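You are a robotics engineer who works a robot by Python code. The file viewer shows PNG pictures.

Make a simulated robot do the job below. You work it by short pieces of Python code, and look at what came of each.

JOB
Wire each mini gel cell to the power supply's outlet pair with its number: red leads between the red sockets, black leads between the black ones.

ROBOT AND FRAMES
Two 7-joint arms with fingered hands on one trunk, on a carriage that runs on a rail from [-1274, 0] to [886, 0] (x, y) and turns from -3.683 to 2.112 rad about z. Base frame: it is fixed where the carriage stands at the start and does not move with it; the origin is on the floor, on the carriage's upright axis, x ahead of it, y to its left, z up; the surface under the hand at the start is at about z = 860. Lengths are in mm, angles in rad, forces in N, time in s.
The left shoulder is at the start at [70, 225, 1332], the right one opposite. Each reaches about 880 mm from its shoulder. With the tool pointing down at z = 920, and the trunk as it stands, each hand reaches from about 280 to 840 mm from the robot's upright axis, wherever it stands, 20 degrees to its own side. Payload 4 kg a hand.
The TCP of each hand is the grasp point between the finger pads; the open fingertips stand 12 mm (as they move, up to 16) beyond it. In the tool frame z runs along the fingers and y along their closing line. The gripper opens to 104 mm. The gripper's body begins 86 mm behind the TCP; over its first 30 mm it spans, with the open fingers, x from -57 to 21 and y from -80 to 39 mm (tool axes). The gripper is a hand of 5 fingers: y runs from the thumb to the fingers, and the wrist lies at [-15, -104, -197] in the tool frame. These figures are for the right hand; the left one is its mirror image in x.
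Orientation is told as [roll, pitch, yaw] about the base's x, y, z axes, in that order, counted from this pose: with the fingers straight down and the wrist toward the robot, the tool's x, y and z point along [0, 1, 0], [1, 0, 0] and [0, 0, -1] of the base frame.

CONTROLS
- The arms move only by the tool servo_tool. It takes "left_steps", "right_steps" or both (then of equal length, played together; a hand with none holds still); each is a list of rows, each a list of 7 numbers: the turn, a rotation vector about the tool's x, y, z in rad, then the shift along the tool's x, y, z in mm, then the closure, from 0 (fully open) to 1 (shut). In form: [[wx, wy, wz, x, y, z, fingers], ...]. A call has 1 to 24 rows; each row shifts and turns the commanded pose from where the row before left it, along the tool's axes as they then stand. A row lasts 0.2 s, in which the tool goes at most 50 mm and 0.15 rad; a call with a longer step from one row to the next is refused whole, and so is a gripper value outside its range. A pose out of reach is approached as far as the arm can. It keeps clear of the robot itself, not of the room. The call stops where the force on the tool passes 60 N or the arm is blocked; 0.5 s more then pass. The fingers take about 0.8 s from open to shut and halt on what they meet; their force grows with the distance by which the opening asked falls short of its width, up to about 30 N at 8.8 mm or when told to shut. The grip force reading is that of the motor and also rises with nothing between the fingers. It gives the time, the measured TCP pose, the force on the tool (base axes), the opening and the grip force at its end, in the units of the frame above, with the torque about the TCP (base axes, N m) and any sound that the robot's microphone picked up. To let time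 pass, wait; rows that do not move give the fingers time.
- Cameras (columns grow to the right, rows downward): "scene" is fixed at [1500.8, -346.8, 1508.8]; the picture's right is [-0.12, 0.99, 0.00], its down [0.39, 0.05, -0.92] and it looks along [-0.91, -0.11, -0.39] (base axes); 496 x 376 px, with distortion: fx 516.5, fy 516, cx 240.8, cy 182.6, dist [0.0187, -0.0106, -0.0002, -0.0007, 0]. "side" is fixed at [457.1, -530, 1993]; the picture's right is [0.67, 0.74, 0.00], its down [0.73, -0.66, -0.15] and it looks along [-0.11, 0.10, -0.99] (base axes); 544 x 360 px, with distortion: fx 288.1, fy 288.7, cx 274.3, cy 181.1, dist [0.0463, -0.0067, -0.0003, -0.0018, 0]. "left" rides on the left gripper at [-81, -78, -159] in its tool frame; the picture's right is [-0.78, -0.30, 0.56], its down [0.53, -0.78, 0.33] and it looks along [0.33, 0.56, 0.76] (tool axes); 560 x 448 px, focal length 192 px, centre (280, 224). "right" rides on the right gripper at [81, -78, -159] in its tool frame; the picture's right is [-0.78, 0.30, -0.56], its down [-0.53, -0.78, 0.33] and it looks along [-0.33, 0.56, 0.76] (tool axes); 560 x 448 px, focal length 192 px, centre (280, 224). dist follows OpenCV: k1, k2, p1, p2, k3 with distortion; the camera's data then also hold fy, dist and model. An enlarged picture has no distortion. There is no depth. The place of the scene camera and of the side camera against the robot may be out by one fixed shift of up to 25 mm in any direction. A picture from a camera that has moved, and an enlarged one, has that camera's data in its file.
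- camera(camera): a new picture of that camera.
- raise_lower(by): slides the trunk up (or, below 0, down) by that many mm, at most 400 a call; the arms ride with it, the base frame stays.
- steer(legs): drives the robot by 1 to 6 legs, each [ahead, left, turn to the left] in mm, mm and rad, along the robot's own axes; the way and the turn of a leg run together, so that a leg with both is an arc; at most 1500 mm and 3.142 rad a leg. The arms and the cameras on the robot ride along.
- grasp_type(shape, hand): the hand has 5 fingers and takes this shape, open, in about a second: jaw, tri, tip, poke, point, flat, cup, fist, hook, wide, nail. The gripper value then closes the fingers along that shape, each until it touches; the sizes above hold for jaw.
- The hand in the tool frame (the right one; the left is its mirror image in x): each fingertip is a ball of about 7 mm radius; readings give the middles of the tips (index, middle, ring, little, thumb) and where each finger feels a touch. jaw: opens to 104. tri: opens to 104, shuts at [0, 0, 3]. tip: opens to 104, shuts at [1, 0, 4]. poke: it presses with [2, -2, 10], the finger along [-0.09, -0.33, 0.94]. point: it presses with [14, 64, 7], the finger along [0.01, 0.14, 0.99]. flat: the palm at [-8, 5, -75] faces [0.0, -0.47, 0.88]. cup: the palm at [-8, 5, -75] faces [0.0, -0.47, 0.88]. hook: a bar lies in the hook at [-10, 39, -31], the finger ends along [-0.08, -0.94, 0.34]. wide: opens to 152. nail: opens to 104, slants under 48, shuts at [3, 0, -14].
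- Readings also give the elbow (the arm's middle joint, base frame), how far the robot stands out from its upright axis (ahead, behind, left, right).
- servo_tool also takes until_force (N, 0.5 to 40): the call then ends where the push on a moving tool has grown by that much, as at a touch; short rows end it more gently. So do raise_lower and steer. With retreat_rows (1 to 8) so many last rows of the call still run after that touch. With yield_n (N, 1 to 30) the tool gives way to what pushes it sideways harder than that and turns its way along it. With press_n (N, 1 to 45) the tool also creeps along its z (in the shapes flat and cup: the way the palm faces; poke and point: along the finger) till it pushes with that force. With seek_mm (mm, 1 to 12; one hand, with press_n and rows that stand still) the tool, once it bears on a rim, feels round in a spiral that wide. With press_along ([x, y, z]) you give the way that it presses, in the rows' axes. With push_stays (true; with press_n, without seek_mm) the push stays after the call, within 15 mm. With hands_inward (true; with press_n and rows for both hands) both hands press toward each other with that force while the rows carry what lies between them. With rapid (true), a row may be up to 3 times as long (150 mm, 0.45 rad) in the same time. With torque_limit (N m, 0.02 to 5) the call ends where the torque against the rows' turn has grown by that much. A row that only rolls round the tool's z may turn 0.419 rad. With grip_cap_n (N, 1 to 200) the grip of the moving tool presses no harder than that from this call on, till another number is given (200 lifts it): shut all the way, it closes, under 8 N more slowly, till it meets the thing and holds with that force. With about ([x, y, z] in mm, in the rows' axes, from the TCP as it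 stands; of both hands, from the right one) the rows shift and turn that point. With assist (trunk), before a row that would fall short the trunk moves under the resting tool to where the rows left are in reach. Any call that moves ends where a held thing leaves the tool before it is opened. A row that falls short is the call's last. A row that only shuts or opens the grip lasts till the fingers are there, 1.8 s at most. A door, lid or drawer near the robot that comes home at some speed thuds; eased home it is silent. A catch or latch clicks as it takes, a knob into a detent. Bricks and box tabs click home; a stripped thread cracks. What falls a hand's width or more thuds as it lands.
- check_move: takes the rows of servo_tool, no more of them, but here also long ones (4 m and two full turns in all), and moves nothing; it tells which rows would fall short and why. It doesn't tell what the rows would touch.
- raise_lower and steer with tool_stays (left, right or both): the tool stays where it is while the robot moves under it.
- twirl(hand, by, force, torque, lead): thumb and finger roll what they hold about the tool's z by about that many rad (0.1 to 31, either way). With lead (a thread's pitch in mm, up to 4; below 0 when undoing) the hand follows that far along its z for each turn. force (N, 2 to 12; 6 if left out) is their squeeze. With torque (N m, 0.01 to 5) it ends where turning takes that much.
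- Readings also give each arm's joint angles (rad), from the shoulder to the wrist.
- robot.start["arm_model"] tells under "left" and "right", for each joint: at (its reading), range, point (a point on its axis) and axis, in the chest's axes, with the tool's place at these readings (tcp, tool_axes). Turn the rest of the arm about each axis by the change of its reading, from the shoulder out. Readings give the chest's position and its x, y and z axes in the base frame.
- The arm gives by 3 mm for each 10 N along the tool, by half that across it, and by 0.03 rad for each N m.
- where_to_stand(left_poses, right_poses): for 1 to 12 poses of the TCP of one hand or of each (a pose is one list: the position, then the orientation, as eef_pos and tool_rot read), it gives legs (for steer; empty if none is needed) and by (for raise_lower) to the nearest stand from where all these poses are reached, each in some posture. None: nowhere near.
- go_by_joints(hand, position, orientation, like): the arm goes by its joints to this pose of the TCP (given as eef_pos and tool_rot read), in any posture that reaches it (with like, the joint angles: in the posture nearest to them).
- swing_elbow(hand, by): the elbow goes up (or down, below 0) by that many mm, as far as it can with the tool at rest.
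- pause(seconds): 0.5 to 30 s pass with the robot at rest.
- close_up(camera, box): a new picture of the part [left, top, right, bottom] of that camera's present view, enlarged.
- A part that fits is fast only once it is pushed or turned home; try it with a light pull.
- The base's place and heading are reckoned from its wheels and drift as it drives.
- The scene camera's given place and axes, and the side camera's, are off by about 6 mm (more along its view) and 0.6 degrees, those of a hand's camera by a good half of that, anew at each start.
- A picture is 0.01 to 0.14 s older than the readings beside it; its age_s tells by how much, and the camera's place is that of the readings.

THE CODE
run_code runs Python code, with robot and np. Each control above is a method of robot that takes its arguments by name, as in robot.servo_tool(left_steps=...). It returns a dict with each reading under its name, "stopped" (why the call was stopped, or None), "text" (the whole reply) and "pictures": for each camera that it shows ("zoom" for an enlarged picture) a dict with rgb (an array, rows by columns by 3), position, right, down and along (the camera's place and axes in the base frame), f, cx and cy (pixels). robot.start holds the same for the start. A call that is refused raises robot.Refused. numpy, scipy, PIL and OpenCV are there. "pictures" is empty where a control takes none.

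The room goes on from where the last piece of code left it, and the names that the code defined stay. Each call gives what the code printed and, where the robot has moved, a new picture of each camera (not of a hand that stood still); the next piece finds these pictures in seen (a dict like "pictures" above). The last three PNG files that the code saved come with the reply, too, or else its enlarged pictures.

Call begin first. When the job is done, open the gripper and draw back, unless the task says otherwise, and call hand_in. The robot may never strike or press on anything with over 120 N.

Request:
begin()

```text
The code runs in /workdir/runs/start0.
time_s: 0.0
left_eef_pos: [582.1, -99.6, 1185.4]
left_tool_rot: [0.001, -0.001, 0.002]
left_wrist_force: [-0.1, 0.2, 0.5]
left_ft_torque: [0.02, -0.02, 0.0]
left_gripper_width: 103.6
left_finger_force: 0.0
left_shape: jaw
left_fingertips: [[-5.3, 58.5, 2.8], [10.8, 59.8, 3.5], [27.5, 60.1, -0.6], [43.0, 57.4, -19.6], [0.3, -59.1, 2.6]]
left_joint angles: [1.381, 0.007, -1.187, 1.482, 0.688, -1.752, 1.218]
left_elbow: [407.3, 209.5, 1274.0]
right_eef_pos: [340.0, -471.5, 1144.1]
right_tool_rot: [-0.001, -0.001, 0.0]
right_wrist_force: [-1.0, -0.6, -0.4]
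right_ft_torque: [0.02, -0.02, 0.0]
right_gripper_width: 103.5
right_finger_force: 0.0
right_shape: jaw
right_fingertips: [[6.3, 58.4, 3.3], [-10.8, 59.4, 3.9], [-28.1, 59.2, -0.1], [-43.0, 57.5, -19.1], [0.7, -58.7, 1.8]]
right_joint angles: [0.073, 2.55, -0.923, 2.293, 1.185, 0.161, 0.922]
right_elbow: [59.2, -429.0, 1605.0]
trunk travel left (down, up): [-827.0, 113.0]
robot x, y, heading: [-0.9, 0.3, 0.0]
stands out: [1106.0, 1494.0, 287.0, 539.0]
chest position: [1.8, 0.7, 1332.2]
chest axes: [[1.0, 0.0, 0.0], [0.0, 1.0, 0.0], [0.0, 0.0, 1.0]]
at 0 s; pictures: scene, right, left, side
```

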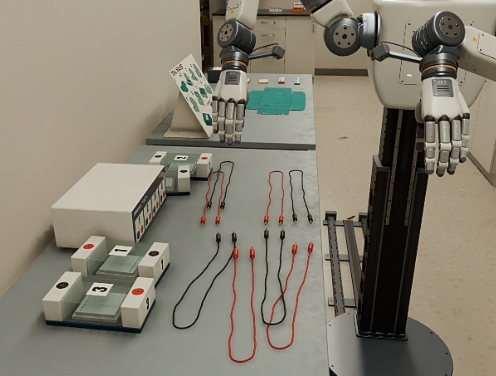

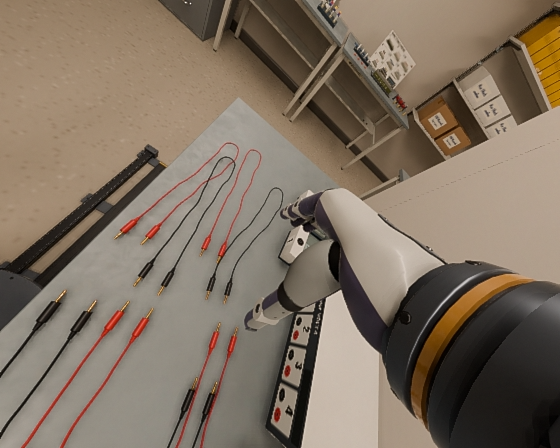

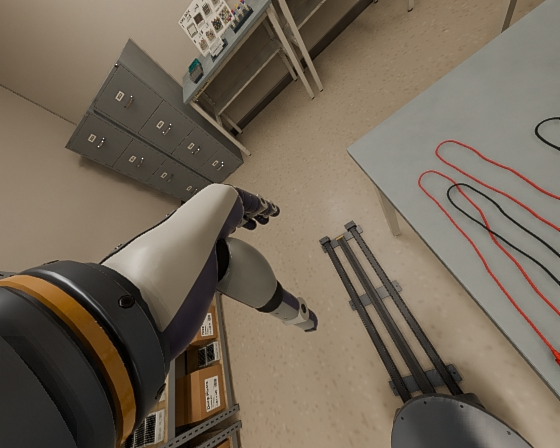

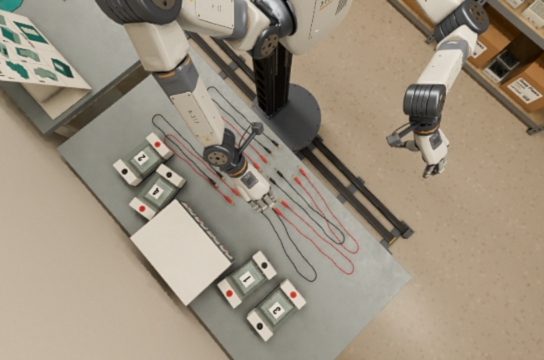

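```python
import json
print(robot.start.keys())
print(robot.start['arm_model'])
for k,v in robot.start['pictures'].items():
    print(k,{a:b for a,b in v.items() if a!='rgb'})
r=robot.close_up(camera='scene',box=[30,130,230,340])
r=robot.close_up(camera='side',box=[100,110,330,350])
r=robot.close_up(camera='scene',box=[150,140,340,376])
```

```text
dict_keys(['stopped', 'text', 'time_s', 'left_eef_pos', 'left_tool_rot', 'left_wrist_force', 'left_ft_torque', 'left_gripper_width', 'left_finger_force', 'left_shape', 'left_fingertips', 'left_joint angles', 'left_elbow', 'right_eef_pos', 'right_tool_rot', 'right_wrist_force', 'right_ft_torque', 'right_gripper_width', 'right_finger_force', 'right_shape', 'right_fingertips', 'right_joint angles', 'right_elbow', 'trunk travel left (down, up)', 'robot x, y, heading', 'stands out', 'chest position', 'chest axes', 'pictures', 'arm_model'])
{'left': {'at': [1.38108, 0.00663, -1.187, 1.48178, 0.68696, -1.75161, 1.21754], 'range': [[-1.15192, 2.96706], [-0.40143, 2.56563], [-2.56563, 2.56563], [0.03491, 2.51327], [-2.86234, 2.86234], [-2.00713, 2.00713], [-3.00197, 3.00197]], 'point': [[70.0, 155.0, 0.0], [70.0, 225.0, 0.0], [170.1, 225.7, -19.2], [405.4, 208.7, -56.8], [441.6, 116.0, -25.5], [477.2, -84.9, 50.3], [510.3, -84.9, 6.4]], 'axis': [[0.0, -1.0, 0.0], [0.1885, 0.0, 0.9821], [-0.982, -0.0066, 0.1885], [-0.1724, -0.3744, -0.9111], [-0.1636, 0.923, -0.3484], [-0.7493, -0.346, -0.5646], [-0.6018, -0.0001, 0.7987]], 'slides': [False, False, False, False, False, False, False], 'tcp': [581.6, -99.8, -147.0], 'tool_axes': [[-0.0001, 1.0, 0.0001], [1.0, 0.0001, -0.0001], [-0.0001, 0.0001, -1.0]]}, 'right': {'at': [0.07418, 2.54905, -0.9238, 2.29284, 1.18438, 0.16127, 0.92118], 'range': [[-1.15192, 2.96706], [-0.40143, 2.56563], [-2.56563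, 2.56563], [0.03491, 2.51327], [-2.86234, 2.86234], [-2.00713, 2.00713], [-3.00197, 3.00197]], 'point': [[70.0, -155.0, 0.0], [70.0, -225.0, 0.0], [63.7, -282.0, 84.4], [61.8, -428.1, 273.3], [122.1, -458.3, 193.7], [234.5, -486.1, 9.5], [267.6, -486.0, -34.5]], 'axis': [[0.0, -1.0, 0.0], [-0.9973, 0.0, -0.0741], [-0.0615, -0.5584, 0.8273], [0.7707, 0.5001, 0.3948], [0.5165, -0.1276, -0.8467], [0.6361, -0.6048, 0.4792], [0.6019, 0.0003, -0.7986]], 'slides': [False, False, False, False, False, False, False], 'tcp': [339.0, -471.0, -187.8], 'tool_axes': [[-0.0002, 1.0, 0.0002], [1.0, 0.0002, 0.0001], [0.0001, 0.0002, -1.0]]}}
scene {'position': array([1500.8, -346.8, 1508.8]), 'right': array([-0.1155,  0.9933,  0.    ]), 'down': array([ 0.392 ,  0.0456, -0.9188]), 'along': array([-0.9127, -0.1061, -0.3947]), 'f': 516.5, 'cx': 240.8, 'cy': 182.6, 'fy': 516.0, 'dist': array([ 0.0187, -0.0106, -0.0002, -0.0007,  0.    ]), 'model': 'radial', 'age_s': 0.1}
right {'position': array([ 259.6, -389.4, 1303.7]), 'right': array([ 0.2973, -0.7768,  0.5552]), 'down': array([-0.7772, -0.5346, -0.3319]), 'along': array([ 0.5546, -0.3328, -0.7627]), 'f': 192.3, 'cx': 280.0, 'cy': 224.0, 'age_s': 0.077}
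left {'position': array([ 502.1, -181.4, 1344.6]), 'right': array([-0.2972, -0.7759, -0.5564]), 'down': array([-0.7763,  0.5356, -0.3323]), 'along': array([ 0.5559,  0.3332, -0.7616]), 'f': 192.3, 'cx': 280.0, 'cy': 224.0, 'age_s': 0.087}
side {'position': array([ 457.1, -530. , 1993. ]), 'right': array([0.6725, 0.7401, 0.    ]), 'down': array([ 0.7315, -0.6647, -0.1521]), 'along': array([-0.1126,  0.1023, -0.9884]), 'f': 288.1, 'cx': 274.3, 'cy': 181.1, 'fy': 288.7, 'dist': array([ 0.0463, -0.0067, -0.0003, -0.0018,  0.    ]), 'model': 'radial', 'age_s': 0.088}
at 0 s; pictures: 002_zoom.png, 003_zoom.png, 004_zoom.png
```

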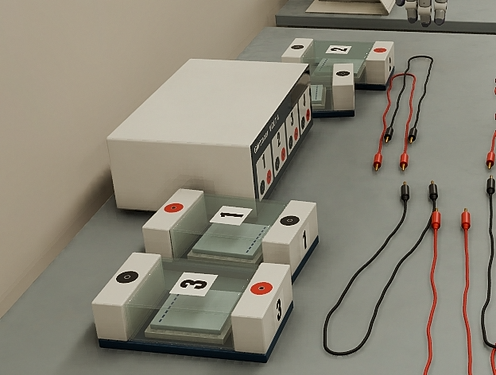

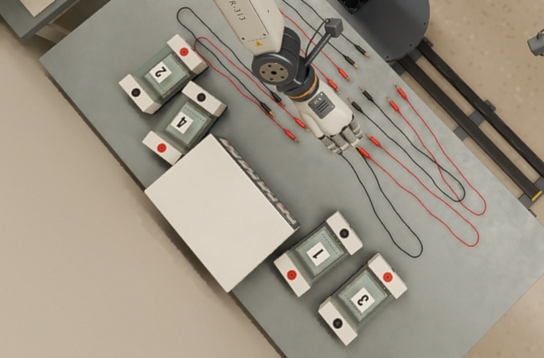

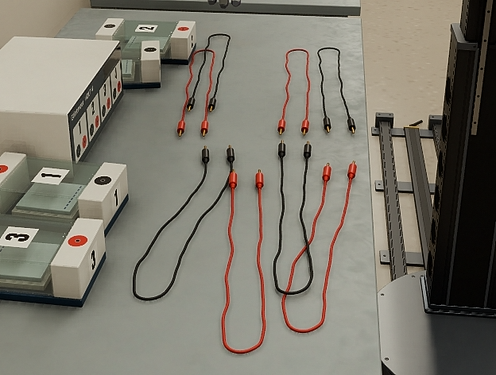

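```python
import cv2, time, os
from PIL import Image, ImageDraw
from scipy.spatial.transform import Rotation as Rot
np.set_printoptions(precision=2,suppress=True,linewidth=150)
def ray(c,u,v):
    x=(u-c['cx'])/c['f']; y=(v-c['cy'])/c.get('fy',c['f'])
    if c.get('dist') is not None:
        K=np.array([[c['f'],0,c['cx']],[0,c.get('fy',c['f']),c['cy']],[0,0,1]])
        x,y=cv2.undistortPoints(np.array([[[u,v]]],float),K,np.array(c['dist']))[0,0]
    d=x*np.array(c['right'])+y*np.array(c['down'])+np.array(c['along'])
    return np.array(c['position'],float),d/np.linalg.norm(d)
def onz(c,u,v,z):
    p,d=ray(c,u,v); return p+d*(z-p[2])/d[2]
def onplane(c,u,v,p0,n):
    p,d=ray(c,u,v); n=np.array(n,float); return p+d*((np.array(p0)-p)@n)/(d@n)
def proj(c,P):
    q=np.array(P,float)-c['position']; X=np.array([q@c['right'],q@c['down'],q@c['along']])
    if c.get('dist') is not None:
        K=np.array([[c['f'],0,c['cx']],[0,c.get('fy',c['f']),c['cy']],[0,0,1]])
        return cv2.projectPoints(X[None],np.zeros(3),np.zeros(3),K,np.array(c['dist']))[0][0,0]
    return np.array([c['cx']+c['f']*X[0]/X[2],c['cy']+c.get('fy',c['f'])*X[1]/X[2]])
def tri(obs):
    A=np.zeros((3,3));b=np.zeros(3);rs=[]
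    for c,u,v in obs:
        p,d=ray(c,u,v);M=np.eye(3)-np.outer(d,d);A+=M;b+=M@p;rs.append((p,M))
    X=np.linalg.solve(A,b)
    return X,np.array([np.linalg.norm(M@(X-p)) for p,M in rs])
S=robot.start['pictures']
for n,(a,b,c) in {'c3red':((137,291),(294,294),None),'c3blk':((62,285),(260,326),None),'c1red':((88,247),(229,293),None),'c1blk':((154,253),(264,265),None),'c2red':((204,158),(157,144),None),'c4blk':((183,171),(169,174),None)}.items():
    print(n,tri([(S['scene'],*a),(S['side'],*b)]))
def ortho(c,z,x0,x1,y0,y1,s=1.0):
    # picture: right = -x, down = +y (as seen by robot facing -y: up = -y)
    xs=np.arange(x1,x0,-1/s); ys=np.arange(y0,y1,1/s)
    X,Y=np.meshgrid(xs,ys); P=np.stack([X,Y,np.full_like(X,z)],-1)-c['position']
    a=P@c['right'];b=P@c['down'];d=P@c['along'];d=np.where(d>1,d,np.nan)
    x=a/d;y=b/d
    if c.get('dist') is not None:
        k=c['dist'];r2=x*x+y*y;m=1+k[0]*r2+k[1]*r2*r2
        x,y=x*m+2*k[2]*x*y+k[3]*(r2+2*x*x), y*m+k[2]*(r2+2*y*y)+2*k[3]*x*y
    u=np.nan_to_num(c['cx']+c['f']*x,nan=-1);v=np.nan_to_num(c['cy']+c.get('fy',c['f'])*y,nan=-1)
    return cv2.remap(np.ascontiguousarray(c['rgb']),u.astype(np.float32),v.astype(np.float32),cv2.INTER_CUBIC)
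def grid(im,x1,y0,s,step=100):
    I=Image.fromarray(im);D=ImageDraw.Draw(I)
    for x in range(-2000,2000,step):
        u=(x1-x)*s
        if 0<=u<I.width: D.line([(u,0),(u,8)],fill=(255,255,0)); D.text((u+2,8),str(x),fill=(255,255,0))
        for y in range(-2000,2000,step):
            v=(y-y0)*s
            if 0<=u<I.width and 0<=v<I.height: D.ellipse([u-1,v-1,u+1,v+1],fill=(255,255,0))
    for y in range(-2000,2000,step):
        v=(y-y0)*s
        if 0<=v<I.height: D.text((2,v),str(y),fill=(255,255,0))
    return I
z=robot.close_up(camera='side',box=[50,60,420,360])['pictures']['zoom']
print({a:b for a,b in z.items() if a!='rgb'},z['rgb'].shape)
grid(ortho(z,860,-400,1000,-1100,-200,0.8),1000,-1100,0.8).save('o.png')
grid(ortho(S['right'],860,-400,1000,-1100,-200,0.8),1000,-1100,0.8).save('o2.png')
```

```text
c3red (array([ 682.34, -642.54,  913.41]), array([3.92, 3.92]))
c3blk (array([ 678.91, -799.44,  912.89]), array([1.71, 1.71]))
c1red (array([ 523.69, -809.08,  909.17]), array([1.1, 1.1]))
c1blk (array([ 536.14, -652.45,  911.63]), array([0.55, 0.55]))
c2red (array([ -76.11, -653.58,  909.34]), array([0.97, 0.97]))
c4blk (array([  45.45, -695.6 ,  909.66]), array([0.73, 0.73]))
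{'position': array([ 457.1, -530. , 1993. ]), 'right': array([0.67, 0.74, 0.  ]), 'down': array([ 0.73, -0.66, -0.15]), 'along': array([-0.11,  0.1 , -0.99]), 'f': 349.8, 'cx': 316.5, 'cy': 145.2, 'age_s': 0.088} (358, 544, 3)
at 0 s; pictures: o.png, o2.png
```

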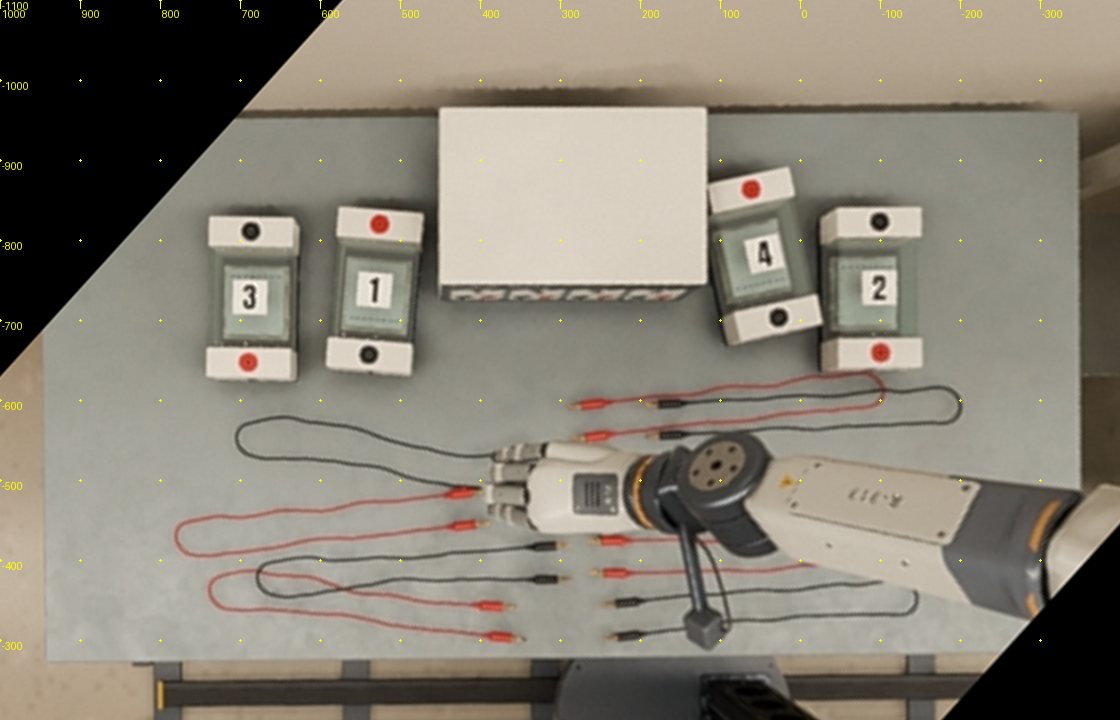

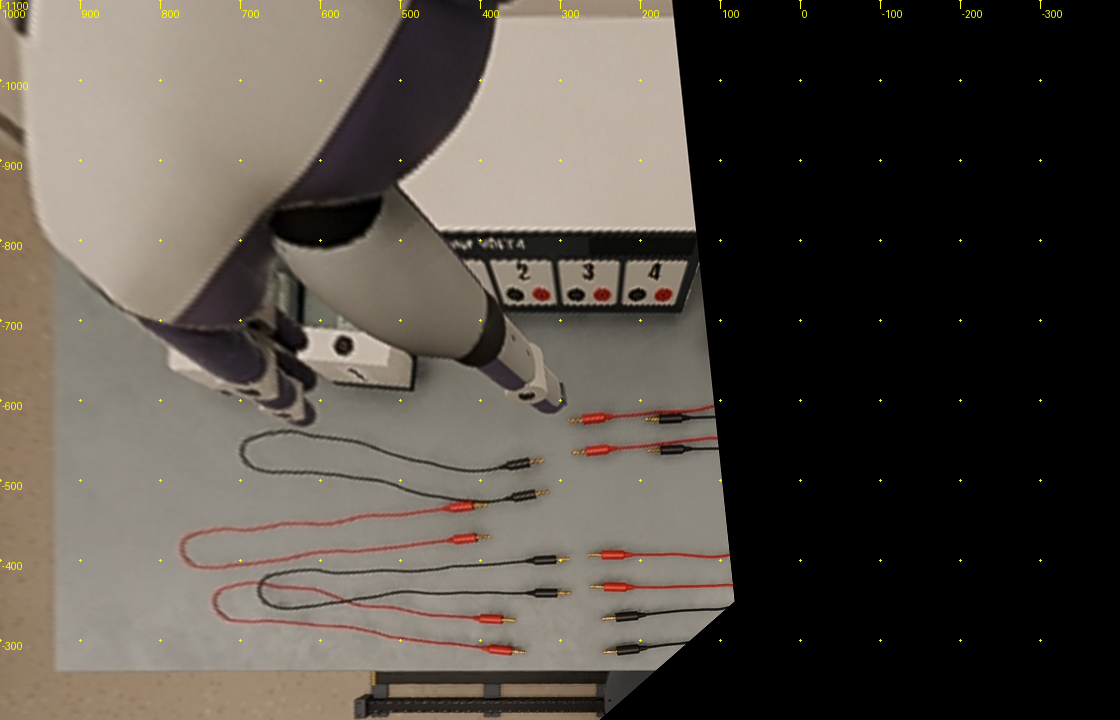

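```python
for sh in ['tri','nail','tip']:
    r=robot.grasp_type(shape=sh,hand='right')
    print(sh,r['right_fingertips'],r['right_gripper_width'])
    for cl in [0.7,0.88,1.0]:
        r=robot.servo_tool(right_steps=[[0,0,0,0,0,0,cl]])
        print(' ',cl,r['right_fingertips'],r['right_gripper_width'])
        if cl==0.88:
            c=robot.camera(camera='scene')['pictures']['scene']
            u,v=proj(c,np.array(r['right_eef_pos'])+[0,0,60])
            z1=robot.close_up(camera='scene',box=[int(u-50),int(v-50),int(u+50),int(v+50)])['pictures']['zoom']['rgb']
            z2=robot.close_up(camera='right',box=[200,160,400,360])['pictures']['zoom']['rgb']
            h=400
            Image.fromarray(np.hstack([cv2.resize(z1,(h,h)),cv2.resize(z2,(h,h))])).save(sh+'.png')
print(r['text'])
```

```text
tri [[8.2, 57.8, 2.4], [-8.8, 58.8, 4.0], [-25.2, -7.9, -50.1], [-36.1, -10.3, -55.7], [0.7, -58.7, 1.8]] 102.2
  0.7 [[8.4, 21.1, 4.2], [-9.5, 21.1, 3.3], [-24.2, -7.5, -54.7], [-35.7, -7.6, -61.8], [0.0, -22.5, 2.2]] 30.4
  0.88 [[8.9, 9.6, 3.2], [-8.8, 9.5, 3.0], [-25.7, -7.2, -57.0], [-35.8, -8.1, -63.5], [0.5, -7.9, 0.8]] 12.2
  1.0 [[9.5, 3.3, 3.2], [-8.8, 1.5, 2.4], [-25.0, -7.7, -58.5], [-35.7, -7.9, -64.3], [0.1, -0.6, 1.9]] 0.2
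nail [[1.4, 55.6, 2.7], [-9.0, -4.6, -44.7], [-25.2, -6.7, -56.8], [-35.7, -7.9, -64.3], [-0.4, -54.5, 2.6]] 91.9
  0.7 [[1.4, 23.4, -14.0], [-8.6, -4.4, -47.2], [-25.1, -7.2, -55.2], [-36.3, -7.7, -61.7], [1.8, -22.8, -14.9]] 30.7
  0.88 [[2.5, 12.9, -13.7], [-8.6, -4.4, -47.2], [-25.1, -7.2, -55.2], [-36.5, -8.3, -61.7], [2.9, -15.5, -14.8]] 12.7
  1.0 [[5.4, 5.0, -13.5], [-8.6, -4.4, -47.2], [-25.1, -7.2, -55.2], [-36.5, -8.3, -61.7], [3.1, -6.8, -14.8]] 0.1
tip [[-0.3, 53.3, 3.4], [-8.6, -4.4, -47.2], [-25.1, -7.2, -55.2], [-36.2, -8.2, -61.7], [0.7, -55.9, 2.8]] 94.7
  0.7 [[-0.1, 21.9, 4.4], [-8.6, -4.4, -47.2], [-25.1, -7.7, -56.6], [-36.2, -8.2, -61.7], [0.6, -22.5, 3.3]] 26.6
  0.88 [[0.4, 13.7, 5.9], [-8.6, -4.4, -47.2], [-24.7, -6.6, -55.3], [-36.2, -8.2, -61.7], [0.4, -13.9, 2.8]] 10.6
  1.0 [[1.7, 2.8, 3.8], [-8.4, -4.9, -48.0], [-25.9, -7.2, -56.8], [-36.6, -7.9, -63.5], [0.1, -5.7, 2.9]] 0.0
time_s: 16.2
left_eef_pos: [582.1, -99.6, 1185.4]
left_tool_rot: [0.001, -0.001, 0.002]
left_wrist_force: [-1.3, 0.6, -1.0]
left_mean force: [0.03, 0.16, -0.07]
left_ft_torque: [-0.01, 0.02, 0.0]
left_gripper_width: 103.6
left_finger_force: 0.1
left_shape: jaw
left_fingertips: [[-5.3, 58.5, 2.8], [10.8, 59.8, 3.5], [27.5, 60.1, -0.6], [43.0, 57.4, -19.6], [0.3, -59.1, 2.6]]
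left_joint angles: [1.381, 0.007, -1.187, 1.482, 0.688, -1.752, 1.218]
left_elbow: [407.3, 209.5, 1274.0]
right_eef_pos: [340.0, -471.5, 1144.1]
right_tool_rot: [-0.001, -0.001, 0.0]
right_wrist_force: [0.2, -0.2, 0.0]
right_mean force: [0.24, -0.08, 0.13]
right_ft_torque: [0.01, 0.01, 0.01]
right_gripper_width: 0.0
right_finger_force: 30.2
right_shape: tip
right_fingertips: [[1.7, 2.8, 3.8], [-8.4, -4.9, -48.0], [-25.9, -7.2, -56.8], [-36.6, -7.9, -63.5], [0.1, -5.7, 2.9]]
right_joint angles: [0.073, 2.55, -0.923, 2.293, 1.185, 0.161, 0.922]
right_elbow: [59.2, -429.0, 1605.0]
right joints allow a turn about the tool's z of: [2.443, -6.283]
trunk travel left (down, up): [-827.0, 113.0]
robot x, y, heading: [-0.9, 0.3, 0.0]
stands out: [1106.0, 1494.0, 287.0, 539.0]
chest position: [1.8, 0.7, 1332.2]
chest axes: [[1.0, 0.0, 0.0], [0.0, 1.0, 0.0], [0.0, 0.0, 1.0]]
at 16 s; pictures: scene, right, side, tri.png, nail.png, tip.png
```

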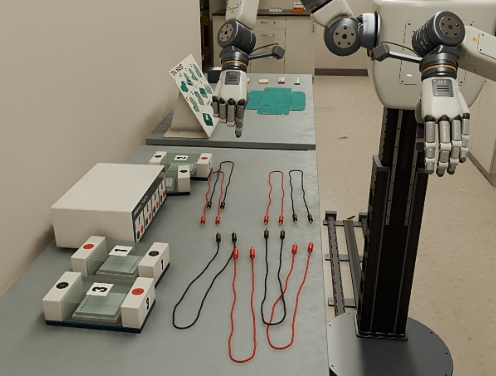

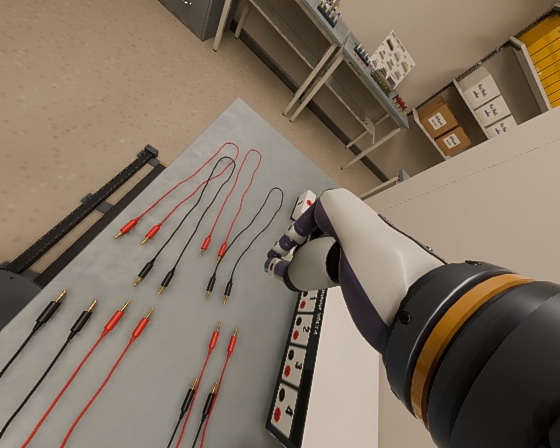

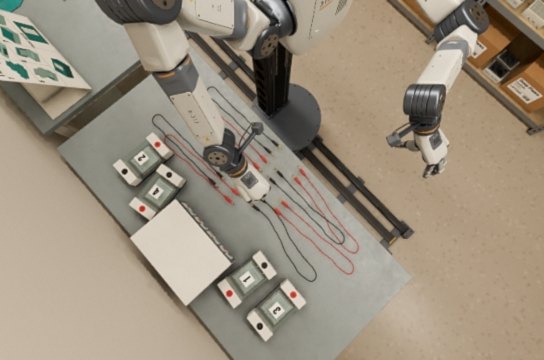

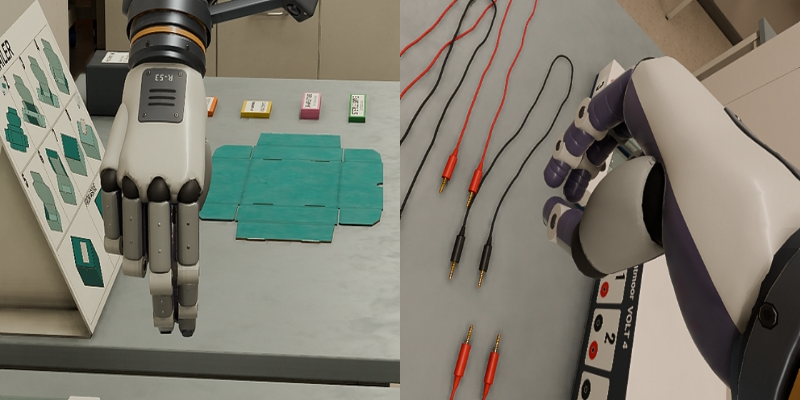

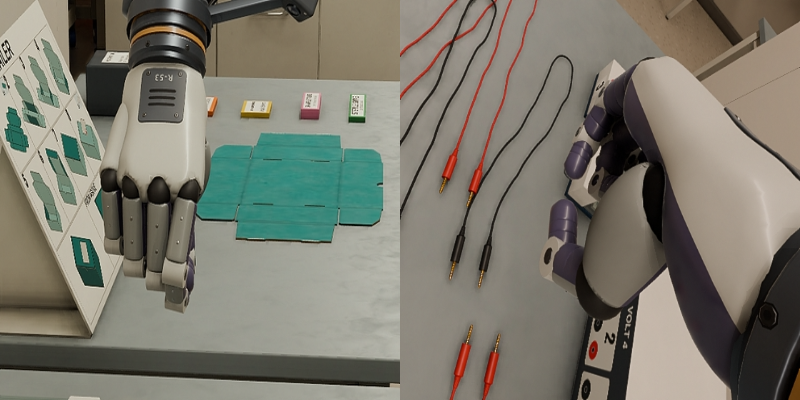

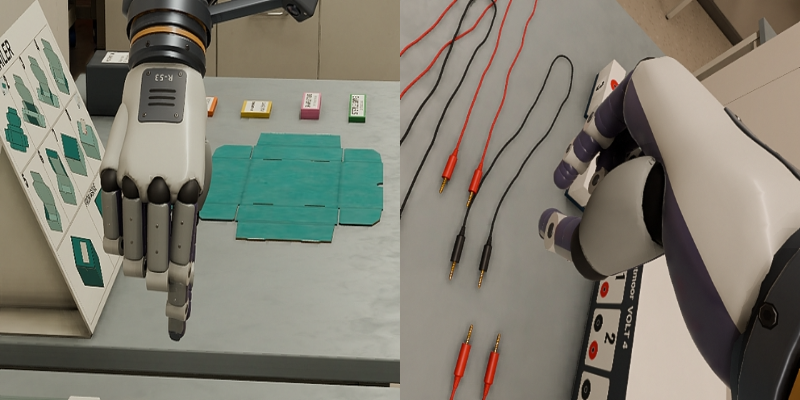

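```python
from scipy.optimize import least_squares
AM=robot.start['arm_model']
R0=np.array([[0,1,0],[1,0,0],[0,0,-1.]]).T
def rpy2R(rpy): return Rot.from_euler('xyz',rpy).as_matrix()@R0
def R2rpy(R): return Rot.from_matrix(R@R0.T).as_euler('xyz')
def rod(a,t):
    K=np.array([[0,-a[2],a[1]],[a[2],0,-a[0]],[-a[1],a[0],0]]);return np.eye(3)+np.sin(t)*K+(1-np.cos(t))*K@K
for h in AM:
    m=AM[h]; m['A']=np.array(m['axis'])/np.linalg.norm(m['axis'],axis=1)[:,None]; m['P']=np.array(m['point']); m['Rg']=np.array(m['range'])
def fk(h,q):
    m=AM[h];R=np.eye(3);t=np.zeros(3);pts=[];axs=[]
    for i in range(7):
        pts.append(R@m['P'][i]+t);axs.append(R@m['A'][i])
        Ri=rod(m['A'][i],q[i]-m['at'][i]);ti=m['P'][i]-Ri@m['P'][i]
        t=R@ti+t;R=R@Ri
    return R@np.array(m['tcp'])+t,R@np.array(m['tool_axes']).T,np.array(pts),np.array(axs)
def ik(h,p,R,q0,it=60,w=0.15):
    m=AM[h];lo,hi=m['Rg'].T;mid=(lo+hi)/2;hr=(hi-lo)/2;q=np.array(q0,float)
    for k in range(it):
        pp,RR,pts,axs=fk(h,q)
        e=np.r_[(p-pp)/300,Rot.from_matrix(R@RR.T).as_rotvec()]
        J=np.vstack([np.cross(axs,pp-pts).T/300,axs.T])
        Ji=J.T@np.linalg.inv(J@J.T+1e-3*np.eye(6))
        g=-((q-mid)/hr)**3*w if k<it-10 else np.zeros(7)
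        dq=Ji@e+(np.eye(7)-np.linalg.pinv(J)@J)@g
        dq*=min(1,0.4/(np.abs(dq).max()+1e-9));q=np.clip(q+dq,lo+.02,hi-.02)
    return q,np.linalg.norm(e),np.minimum(q-lo,hi-q).min()
def gR(h,p,n,th):
    p=np.array(p,float);p/=np.linalg.norm(p);n=np.array(n,float);n-=p*(n@p);n/=np.linalg.norm(n)
    s,c=np.sin(th),np.cos(th);x=(s*p+c*n)*(1 if h=='right' else -1);z=c*p-s*n
    return np.stack([x,np.cross(z,x),z],1)
def tochest(st,p,R):
    Rc=rod([0,0,1],st[1]);return Rc.T@(np.array(p)-[st[0],0,st[2]]),Rc.T@R
print(fk('right',r['right_joint angles'])[:2])
th=np.radians(45)
def nn(a): return [np.cos(np.radians(a)),np.sin(np.radians(a)),0]
T={'pickH':([220,-295,868],gR('right',[1,0,0],[0,0,1],th)),'pickE':([260,-578,868],gR('right',[1,0,0],[0,0,1],th)),
'sup2':([340,-695,888],gR('right',[0,-1,0],[0,0,1],th)),'sup4':([170,-695,888],gR('right',[0,-1,0],[0,0,1],th)),
'c2far0':([-80,-790,930],gR('right',[0,0,-1],nn(0),th)),'c2far-45':([-80,-790,930],gR('right',[0,0,-1],nn(-45),th)),'c2far-90':([-80,-790,930],gR('right',[0,0,-1],nn(-90),th)),'c2far-135':([-80,-790,930],gR('right',[0,0,-1],nn(-135),th)),
'c4far0':([75,-835,930],gR('right',[0,0,-1],nn(0),th))}
for st in [(300,-np.pi/2,1332),(450,-np.pi/2,1332),(450,-np.pi/2,1430),(300,-1.9,1400)]:
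    print(st)
    for k,(p,R) in T.items():
        pc,Rc=tochest(st,p,R)
        q,e,mg=ik('right',pc,Rc,[0.4,0.8,0,1.3,0,0,0])
        el=rod([0,0,1],st[1])@fk('right',q)[2][3]+[st[0],0,st[2]]
        print('  ',k,q,round(e,3),round(mg,2),el)
```

```text
(array([ 338.98, -470.96, -187.78]), array([[ 0.,  1., -0.],
       [ 1., -0., -0.],
       [-0., -0., -1.]]))
(300, -1.5707963267948966, 1332)
   pickH [-0.54  0.61 -0.43  2.13  0.46 -0.41  0.77] 0.0 0.39 [-113.1    59.53 1079.31]
   pickE [ 0.34  0.38 -0.64  1.43  0.86 -0.57  0.59] 0.0 0.78 [ -40.27 -192.94 1036.01]
   sup2 [ 1.83 -0.38  2.55  1.78 -0.6   1.1   0.72] 2.687 0.02 [ 191.18 -383.22 1398.37]
   sup4 [ 1.52 -0.38  2.55  1.23 -1.15  0.62  0.48] 0.937 0.02 [ 191.18 -388.55 1299.75]
   c2far0 [ 1.17  0.05 -0.28  0.05 -0.76 -0.66  0.38] 0.016 0.02 [  64.75 -390.25 1216.48]
   c2far-45 [ 1.21  0.01  0.36  0.05 -1.29 -1.33  0.78] 0.418 0.02 [  65.94 -394.2  1227.98]
   c2far-90 [ 1.17 -0.13  0.77  0.45 -1.42 -1.87  0.99] 0.698 0.14 [ 105.69 -387.1  1211.53]
   c2far-135 [ 1.38  0.11  1.21  0.05 -1.38 -1.97  1.76] 0.821 0.02 [  18.28 -401.19 1276.27]
   c4far0 [ 1.17 -0.14  0.05  0.05 -1.15 -0.85  0.47] 0.263 0.02 [ 120.8  -388.38 1220.01]
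(450, -1.5707963267948966, 1332)
   pickH [-0.23  1.33 -0.92  2.01  1.4   0.25  0.36] 0.0 0.51 [-101.21  -60.   1234.54]
   pickE [ 0.26  0.56 -0.41  1.37  1.35 -0.67  0.1 ] 0.0 0.96 [  50.39 -163.85 1055.03]
   sup2 [ 1.54 -0.38  2.55  1.26 -1.12  0.65  0.48] 1.062 0.02 [ 341.18 -389.05 1305.18]
   sup4 [ 1.18 -0.38  1.91  1.53 -0.78  0.03  0.53] 1.199 0.02 [ 334.06 -366.17 1203.94]
   c2far0 [ 1.03  0.15  0.96  0.38 -1.43 -0.44 -0.23] 0.182 0.34 [ 158.17 -362.26 1170.37]
   c2far-45 [ 1.18  0.22  0.38  0.05 -1.26 -1.14  0.66] 0.478 0.02 [ 143.25 -382.76 1224.74]
   c2far-90 [ 1.12  0.06  0.77  0.45 -1.4  -1.71  0.87] 0.756 0.29 [ 190.45 -380.83 1197.1 ]
   c2far-135 [ 1.26  0.08  1.13  0.5  -1.44 -1.98  1.39] 0.907 0.02 [ 178.63 -393.74 1236.87]
   c4far0 [ 0.98 -0.02  0.5   0.45 -1.22 -0.69 -0.  ] 0.222 0.38 [ 221.02 -362.57 1157.65]
(450, -1.5707963267948966, 1430)
   pickH [-0.12  1.08 -1.05  1.66  0.88  0.3   0.79] 0.0 0.86 [ -67.32  -59.8  1255.49]
   pickE [ 0.29  0.35 -0.26  0.97  1.49 -0.69 -0.39] 0.0 0.75 [ 114.83 -180.61 1127.28]
   sup2 [ 0.87 -0.38  1.77  0.14 -0.13  0.91 -0.07] 0.036 0.02 [ 333.35 -313.89 1218.37]
   sup4 [ 0.85 -0.38  1.56  0.74  0.17  0.35 -0.2 ] 0.158 0.02 [ 332.99 -313.29 1217.5 ]
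   c2far0 [ 0.96  0.33  0.62  0.05 -1.77 -0.38  0.54] 0.435 0.02 [ 104.69 -339.48 1259.96]
   c2far-45 [ 1.04  0.23  0.53  0.05 -1.43 -1.08  0.78] 0.644 0.02 [ 136.72 -362.56 1279.59]
   c2far-90 [ 1.01  0.05  0.86  0.45 -1.46 -1.62  0.94] 0.858 0.39 [ 191.3  -364.29 1261.88]
   c2far-135 [ 1.26  0.26  1.2   0.05 -1.45 -1.92  1.62] 1.041 0.02 [ 120.21 -380.39 1336.81]
   c4far0 [ 0.83  0.    0.66  0.45 -1.55 -0.56  0.22] 0.488 0.4 [ 212.28 -331.95 1212.67]
(300, -1.9, 1400)
   pickH [-0.09  0.54 -0.86  1.77  0.75 -0.38  0.47] 0.0 0.74 [ -83.54   71.39 1100.17]
   pickE [ 0.57 -0.06 -0.82  0.75  1.32 -0.49 -0.11] 0.0 0.34 [  34.06 -188.31 1122.27]
   sup2 [ 0.59 -0.38 -0.6   0.48 -1.1  -1.31  2.72] 1.269 0.02 [ 134.04 -213.56 1149.52]
   sup4 [ 1.74 -0.38  2.55  1.81 -0.43  1.55  0.86] 3.463 0.02 [  71.65 -331.82 1438.74]
   c2far0 [ 1.05 -0.17  0.31  0.05 -1.6  -0.65  0.48] 0.576 0.02 [  17.02 -294.75 1248.32]
   c2far-45 [ 0.95 -0.35  0.28  0.45 -1.37 -1.38  0.65] 0.742 0.05 [  81.87 -287.79 1229.41]
   c2far-90 [ 1.08 -0.38  0.62  0.49 -1.42 -1.8   1.07] 0.967 0.02 [  80.35 -305.01 1263.19]
   c2far-135 [ 1.37 -0.22  1.07  0.05 -1.27 -1.94  1.8 ] 1.091 0.02 [  10.53 -324.97 1343.18]
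   c4far0 [ 1.07 -0.36  0.04  0.05 -1.35 -0.85  0.54] 0.715 0.02 [  83.9  -305.67 1265.15]
at 16 s; pictures: none, as the robot has not moved
```

```python
def ik(h,p,R,q0,w=0.02,wq=0.0):
    m=AM[h];lo,hi=m['Rg'].T;mid=(lo+hi)/2;hr=(hi-lo)/2;q0=np.clip(np.array(q0,float),lo+.03,hi-.03)
    def f(q):
        pp,RR,pts,axs=fk(h,q)
        return np.r_[(pp-p)/200,Rot.from_matrix(RR@R.T).as_rotvec(),w*((q-mid)/hr)**3,wq*(q-q0)]
    def J(q):
        pp,RR,pts,axs=fk(h,q)
        return np.vstack([np.cross(axs,pp-pts).T/200,axs.T,np.diag(w*3*((q-mid)/hr)**2/hr),wq*np.eye(7)])
    s=least_squares(f,q0,J,bounds=(lo+.02,hi-.02),max_nfev=60)
    q=s.x;return q,np.linalg.norm(s.fun[:6]),np.minimum(q-lo,hi-q).min()
def scan(h,st,T,q0=[0.4,0.8,0,1.3,0,0,0]):
    print(st)
    for k,(p,R) in T.items():
        pc,Rc=tochest(st,p,R)
        q,e,mg=ik(h,pc,Rc,q0)
        el=rod([0,0,1],st[1])@fk(h,q)[2][3]+[st[0],0,st[2]]
        print('  %-10s'%k,q,round(e,3),round(mg,2),el.round())
t0=time.time()
for st in [(450,-np.pi/2,1332),(600,-np.pi/2,1332),(750,-np.pi/2,1332),(450,-1.0,1332),(300,-0.8,1332),(0,-0.8,1300),(-100,-0.6,1300)]:
    scan('right',st,T)
print(time.time()-t0)
```

```text
(450, -1.5707963267948966, 1332)
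  pickH      [-0.05  1.35 -1.13  2.01  1.45  0.3   0.33] 0.0 0.51 [-103.  -74. 1241.]
  pickE      [ 0.26  0.54 -0.38  1.37  1.33 -0.69  0.1 ] 0.0 0.95 [  55. -162. 1052.]
  sup2       [ 0.61 -0.11 -0.65  0.91 -0.69 -1.37  2.58] 0.0 0.29 [ 275. -277. 1066.]
  sup4       [ 0.44  0.07 -0.28  1.17 -0.71 -1.15  2.27] 0.0 0.48 [ 205. -232. 1033.]
  c2far0     [ 1.12  0.31 -0.78  0.13 -0.09 -0.47  0.19] 0.114 0.09 [ 134. -372. 1203.]
  c2far-45   [ 1.15  0.21 -0.14  0.12 -0.82 -0.91  0.71] 0.461 0.09 [ 155. -382. 1215.]
  c2far-90   [ 1.23  0.19  0.64  0.12 -1.37 -1.22  1.12] 0.83 0.09 [ 148. -387. 1235.]
  c2far-135  [ 1.29  0.29  0.84  0.12 -1.1  -1.49  1.72] 1.069 0.09 [ 114. -382. 1254.]
  c4far0     [ 1.16  0.1  -0.96  0.13 -0.11 -0.61  0.41] 0.184 0.09 [ 208. -386. 1205.]
(600, -1.5707963267948966, 1332)
  pickH      [-0.53  0.37  0.64  1.69  1.57 -1.27 -0.49] 0.0 0.62 [ 241.   75. 1054.]
  pickE      [ 0.29  0.55 -0.01  1.07  1.49 -1.02 -0.33] 0.0 0.95 [ 197. -171. 1060.]
  sup2       [ 0.45  0.06 -0.32  1.16 -0.72 -1.18  2.31] 0.0 0.46 [ 362. -236. 1035.]
  sup4       [ 0.43  0.18  0.04  1.13 -0.61 -0.89  2.01] 0.0 0.58 [ 313. -227. 1036.]
  c2far0     [ 1.08  0.49 -0.31  0.12 -0.16 -0.24 -0.21] 0.361 0.09 [ 220. -346. 1207.]
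  c2far-45   [ 1.13  0.4  -0.07  0.12 -0.83 -0.68  0.62] 0.634 0.09 [ 243. -362. 1216.]
  c2far-90   [ 1.19  0.38  0.22  0.12 -0.96 -1.03  1.04] 0.992 0.09 [ 244. -368. 1234.]
  c2far-135  [ 1.27  0.42  0.94  0.12 -1.28 -1.29  1.58] 1.27 0.09 [ 221. -363. 1254.]
  c4far0     [ 1.13  0.3  -0.71  0.12 -0.17 -0.4   0.2 ] 0.283 0.09 [ 287. -374. 1206.]
(750, -1.5707963267948966, 1332)
  pickH      [-0.39  0.69  0.66  1.14  1.79 -1.42 -0.74] 0.0 0.59 [ 300.   12. 1090.]
  pickE      [ 0.78  0.67 -0.02  0.16  1.57 -1.25 -0.9 ] 0.026 0.12 [ 314. -271. 1157.]
  sup2       [ 0.42  0.17 -0.01  1.15 -0.63 -0.93  2.05] 0.0 0.57 [ 468. -226. 1034.]
  sup4       [ 0.59  0.28  0.42  0.81 -0.53 -0.57  1.65] 0.0 0.68 [ 424. -267. 1073.]
  c2far0     [ 1.06  0.66 -0.55  0.12  0.53 -0.12 -0.66] 0.736 0.09 [ 325. -318. 1213.]
  c2far-45   [ 1.1   0.56  0.2   0.12 -1.02 -0.45  0.52] 0.927 0.09 [ 342. -334. 1219.]
  c2far-90   [ 1.17  0.51  0.75  0.12 -1.49 -0.78  0.96] 1.249 0.09 [ 347. -343. 1233.]
  c2far-135  [ 1.25  0.55  1.02  0.12 -1.41 -1.07  1.48] 1.54 0.09 [ 334. -340. 1252.]
  c4far0     [ 1.1   0.46 -0.28  0.12 -0.25 -0.22 -0.16] 0.523 0.09 [ 377. -351. 1209.]
(450, -1.0, 1332)
  pickH      [-0.93 -0.22  0.91  1.94  1.69 -1.07 -0.64] 0.0 0.18 [ 207.   71. 1122.]
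  pickE      [-0.36  0.3   0.73  1.62  1.31 -0.97 -0.12] 0.0 0.7 [ 150. -157. 1026.]
  sup2       [ 0.15  0.04  0.18  1.53 -0.9  -1.35  2.29] 0.0 0.44 [ 322. -249.  999.]
  sup4       [ 0.01  0.13  0.54  1.63 -0.67 -1.09  2.04] 0.0 0.53 [ 264. -225.  996.]
  c2far0     [ 0.2   0.85  0.36  0.86 -0.06 -0.75 -0.08] 0.0 0.82 [ 113. -374. 1122.]
  c2far-45   [ 0.91  0.83 -0.04  0.13 -0.51 -1.    0.65] 0.167 0.09 [ 192. -479. 1207.]
  c2far-90   [ 1.    0.83  0.64  0.12 -1.06 -1.33  1.04] 0.555 0.09 [ 185. -484. 1226.]
  c2far-135  [-1.13  1.93 -0.    0.77 -0.83  1.25 -1.26] 0.976 0.02 [  95. -451. 1365.]
  c4far0     [ 0.52  0.53  0.45  0.9  -0.55 -0.89 -0.11] 0.0 0.86 [ 235. -411. 1090.]
(300, -0.8, 1332)
  pickH      [-1.13  0.94 -0.49  2.18 -1.39 -0.91  2.98] 0.08 0.02 [-132. -264. 1227.]
  pickE      [-0.49  0.22  0.59  1.83  1.06 -0.7   0.25] 0.0 0.62 [  29. -165. 1033.]
  sup2       [ 0.26 -0.03  0.2   1.41 -1.04 -1.48  2.43] 0.0 0.37 [ 267. -278. 1009.]
  sup4       [ 0.    0.05  0.48  1.68 -0.84 -1.28  2.21] 0.0 0.45 [ 182. -239.  993.]
  c2far0     [ 0.12  0.53  0.82  1.25 -0.38 -0.97 -0.23] 0.0 0.93 [  88. -369. 1049.]
  c2far-45   [ 0.81  0.73  0.84  0.31 -1.25 -1.24  0.61] 0.003 0.28 [ 144. -506. 1174.]
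  c2far-90   [ 0.95  0.87  0.81  0.12 -1.11 -1.54  1.11] 0.372 0.09 [ 117. -522. 1222.]
  c2far-135  [ 0.94  1.11 -1.05  0.12 -1.88  1.77 -1.35] 0.61 0.09 [  73. -515. 1242.]
  c4far0     [ 0.45  0.38  0.65  1.12 -0.74 -1.04 -0.08] 0.0 0.78 [ 193. -411. 1059.]
(0, -0.8, 1300)
  pickH      [-0.38  0.3  -0.75  2.13 -0.83 -1.03  2.03] 0.0 0.38 [-251. -189.  989.]
  pickE      [ 0.07  0.38 -0.29  1.72 -0.02 -0.77  1.52] 0.0 0.78 [-171. -320.  984.]
  sup2       [ 1.07 -0.26  0.48  0.17 -1.5  -1.42  2.98] 0.168 0.02 [ 152. -366. 1157.]
  sup4       [ 0.54 -0.11  0.05  1.08 -1.1  -1.62  2.57] 0.0 0.29 [  48. -318. 1021.]
  c2far0     [ 0.5   0.19  0.43  1.29 -0.88 -1.31  0.02] 0.0 0.59 [ -43. -385. 1018.]
  c2far-45   [ 1.14  0.37  0.74  0.16 -1.47 -1.59  0.9 ] 0.027 0.12 [  -9. -510. 1183.]
  c2far-90   [ 1.22  0.49  1.13  0.12 -1.52 -1.85  1.4 ] 0.332 0.09 [ -47. -528. 1208.]
  c2far-135  [ 1.23  0.79 -1.48  0.12 -1.4   1.98 -0.94] 0.415 0.03 [-108. -537. 1216.]
  c4far0     [ 0.97  0.22  0.01  0.49 -0.86 -1.32  0.48] 0.0 0.46 [  34. -463. 1130.]
(-100, -0.6, 1300)
  pickH      [-0.24  0.16 -0.69  2.01 -0.83 -1.15  2.07] 0.0 0.5 [-248. -223.  969.]
  pickE      [ 0.11  0.33 -0.19  1.63 -0.14 -0.81  1.63] 0.0 0.73 [-183. -344.  981.]
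  sup2       [ 1.11 -0.14  0.62  0.17 -1.55 -1.38  2.98] 0.294 0.02 [ 107. -369. 1163.]
  sup4       [ 0.69 -0.11  0.3   0.87 -1.24 -1.6   2.67] 0.0 0.3 [  38. -331. 1051.]
  c2far0     [ 0.55  0.16  0.62  1.27 -1.04 -1.31  0.04] 0.0 0.56 [ -51. -386. 1024.]
  c2far-45   [ 1.13  0.47  0.81  0.15 -1.47 -1.66  0.96] 0.037 0.11 [ -38. -518. 1185.]
  c2far-90   [ 1.2   0.6   1.29  0.12 -1.59 -1.9   1.47] 0.318 0.09 [ -78. -540. 1208.]
  c2far-135  [ 1.18  0.9  -1.61  0.13 -1.12  1.99 -0.86] 0.365 0.02 [-139. -553. 1213.]
  c4far0     [ 1.13  0.3   0.17  0.18 -1.03 -1.27  0.65] 0.016 0.14 [  20. -481. 1178.]
3.7354934215545654
at 16 s; pictures: none, as the robot has not moved
```

```python
from scipy.spatial.transform import Slerp
last=r; CL={'left':0.0,'right':1.0}; LOG=[]
def upd(r):
    global last
    last=r; return r
def pose(h): return np.array(last[h+'_eef_pos'],float),rpy2R(last[h+'_tool_rot'])
def rep(h):
    r=last
    print(h,'pos',r[h+'_eef_pos'],'rot',r[h+'_tool_rot'],'F',r.get(h+'_mean force',r[h+'_wrist_force']),'w',r[h+'_gripper_width'],'gf',r[h+'_finger_force'],'q',np.array(r[h+'_joint angles']),'stop',r['stopped'])
def mkrows(p0,R0_,wps,cl,step=40,ang=0.13):
    rows=[];p=p0.copy();R=R0_.copy()
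    for (p1,R1) in wps:
        p1=p.copy() if p1 is None else np.array(p1,float);R1=R.copy() if R1 is None else R1
        rv=Rot.from_matrix(R.T@R1).as_rotvec();d=p1-p
        n=max(1,int(np.ceil(max(np.linalg.norm(d)/step,np.linalg.norm(rv)/ang))))
        for i in range(n):
            rows.append([*(rv/n),*(R.T@d/n),cl]);R=R@Rot.from_rotvec(rv/n).as_matrix()
        p=p1
    return [[float(x) for x in a] for a in rows]
def path(h,wps,step=40,ang=0.13,cl=None,**kw):
    if cl is not None: CL[h]=cl
    p,R=pose(h);rows=mkrows(p,R,wps,CL[h],step,ang)
    for i in range(0,len(rows),24):
        r=upd(robot.servo_tool(**{h+'_steps':rows[i:i+24]},**kw))
        if r['stopped']: print('STOPPED',r['stopped']);break
    return r
def move(h,p=None,R=None,**kw): return path(h,[(p,R)],**kw)
def err(h,p,R):
    a,b=pose(h);return np.array(p)-a,np.linalg.norm(Rot.from_matrix(b.T@R).as_rotvec())
def grip(h,cl,n=1,**kw):
    CL[h]=cl;return upd(robot.servo_tool(**{h+'_steps':[[0,0,0,0,0,0,cl]]*n},**kw))
def stand(): return last['robot x, y, heading']
def drive(x=None,hd=None,**kw):
    x0,_,h0=stand();legs=[]
    if x is not None and abs(x-x0)>1: legs.append([(x-x0)*np.cos(h0),-(x-x0)*np.sin(h0),0])
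    if hd is not None and abs(hd-h0)>.003: legs.append([0,0,hd-h0])
    r=upd(robot.steer(legs=[[float(a) for a in l] for l in legs],**kw));print('stand',stand(),r['stopped']);return r
def cam(c):
    return robot.camera(camera=c)['pictures'][c]
def zoom(c,box):
    return robot.close_up(camera=c,box=[int(round(b)) for b in box])['pictures']['zoom']
grip('right',0.7)
upd(robot.grasp_type(shape='tip',hand='left'));grip('left',0.7)
drive(400,-0.9)
rep('left');rep('right');print(last['text'])
```

```text
stand [397.9, 0.8, -0.897] None
left pos [680.6, -517.3, 1186.1] rot [0.001, 0.0, -0.896] F [0.3, 0.8, -0.1] w 29.6 gf 0.1 q [ 1.38  0.01 -1.19  1.48  0.69 -1.75  1.22] stop None
right pos [239.1, -557.3, 1144.4] rot [0.0, 0.0, -0.897] F [0.6, -0.2, -1.5] w 29.5 gf 0.0 q [ 0.07  2.55 -0.92  2.29  1.19  0.16  0.92] stop None
time_s: 25.2
left_eef_pos: [680.6, -517.3, 1186.1]
left_tool_rot: [0.001, 0.0, -0.896]
left_wrist_force: [0.3, 0.8, -0.1]
left_ft_torque: [0.03, 0.01, -0.02]
left_gripper_width: 29.6
left_finger_force: 0.1
left_shape: tip
left_fingertips: [[0.8, 22.7, 3.9], [8.8, -4.0, -47.1], [24.7, -7.4, -55.0], [35.7, -7.6, -62.2], [0.5, -23.4, 3.1]]
left_joint angles: [1.381, 0.007, -1.187, 1.482, 0.688, -1.752, 1.218]
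left_elbow: [812.6, -188.7, 1274.3]
right_eef_pos: [239.1, -557.3, 1144.4]
right_tool_rot: [0.0, 0.0, -0.897]
right_wrist_force: [0.6, -0.2, -1.5]
right_ft_torque: [0.01, 0.01, 0.0]
right_gripper_width: 29.5
right_finger_force: 0.0
right_shape: tip
right_fingertips: [[-0.8, 22.6, 3.4], [-8.8, -3.7, -47.2], [-25.2, -8.2, -56.6], [-37.5, -7.9, -61.6], [0.2, -23.4, 2.9]]
right_joint angles: [0.075, 2.548, -0.923, 2.293, 1.185, 0.161, 0.922]
right_elbow: [98.1, -314.0, 1606.9]
trunk travel left (down, up): [-827.0, 113.0]
robot x, y, heading: [397.9, 0.8, -0.897]
stands out: [629.0, 1277.0, 634.0, 1557.0]
chest position: [396.4, -1.1, 1332.4]
chest axes: [[0.6232, -0.7821, -0.0003], [0.7821, 0.6232, -0.0005], [0.0006, 0.0001, 1.0]]
at 25 s; pictures: scene, right, left, side
```

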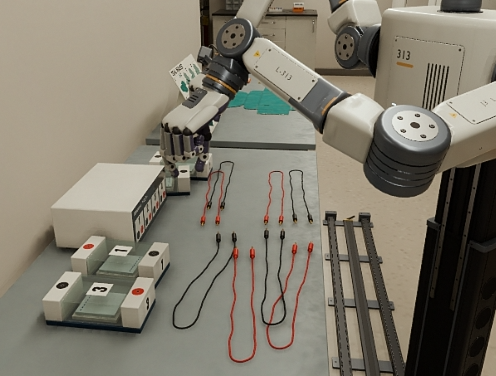

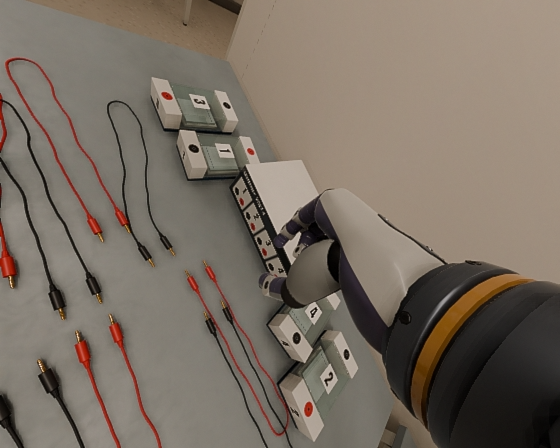

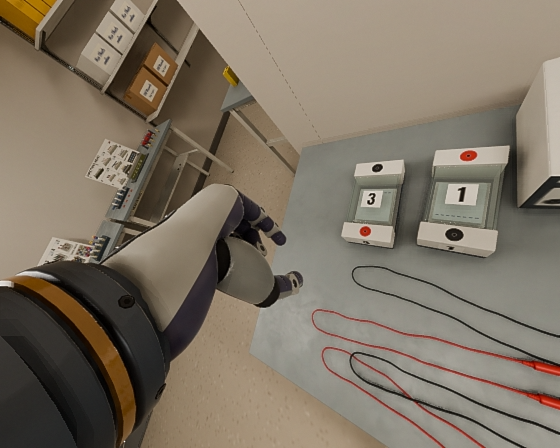

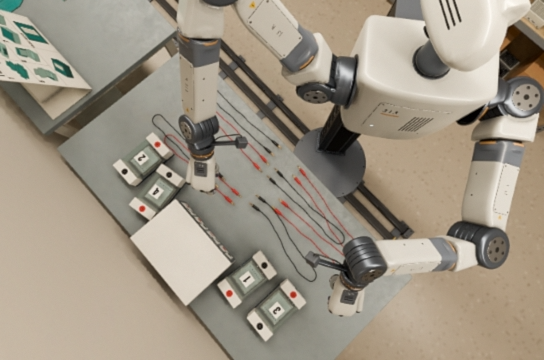

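```python
def curst(): return (last['chest position'][0],stand()[2],last['chest position'][2])
def like(h,p,R,q0=[0.2,0.6,0,1.4,0,-0.6,0.5]):
    Rc=np.array(last['chest axes']).T;pc=Rc.T@(np.array(p)-last['chest position'])
    q,e,mg=ik(h,pc,Rc.T@R,q0);el=Rc@fk(h,q)[2][3]+last['chest position']
    print('ik',q,round(e,3),round(mg,2),'elbow',el.round());return q
def goj(h,p,R,q=None):
    if q is None:q=like(h,p,R)
    r=upd(robot.go_by_joints(hand=h,position=[float(a) for a in p],orientation=[float(a) for a in R2rpy(R)],like=[float(a) for a in q]));rep(h);return r
R1=gR('right',[0,-1,0],[0,0,1],th)@np.eye(3)
R1=gR('right',nn(-45),[0,0,1],th)
goj('right',[260,-560,1120],R1)
move('right',[260,-580,1020]);rep('right');print(err('right',[260,-580,1020],R1),last['right_elbow'])
```

```text
ik [-0.45  0.43  0.8   2.49  0.42 -1.41  1.49] 0.194 0.02 elbow [  68. -198. 1054.]
Traceback (most recent call last):
  File "code7", line 12, in <module>
    goj('right',[260,-560,1120],R1)
    ~~~^^^^^^^^^^^^^^^^^^^^^^^^^^^^
  File "code7", line 9, in goj
    r=upd(robot.go_by_joints(hand=h,position=[float(a) for a in p],orientation=[float(a) for a in R2rpy(R)],like=[float(a) for a in q]));rep(h);return r
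          ~~~~~~~~~~~~~~~~~~^^^^^^^^^^^^^^^^^^^^^^^^^^^^^^^^^^^^^^^^^^^^^^^^^^^^^^^^^^^^^^^^^^^^^^^^^^^^^^^^^^^^^^^^^^^^^^^^^^^^^^^^^^^
Refused: it found no way there; nothing moved
at 25 s; pictures: scene, side
```

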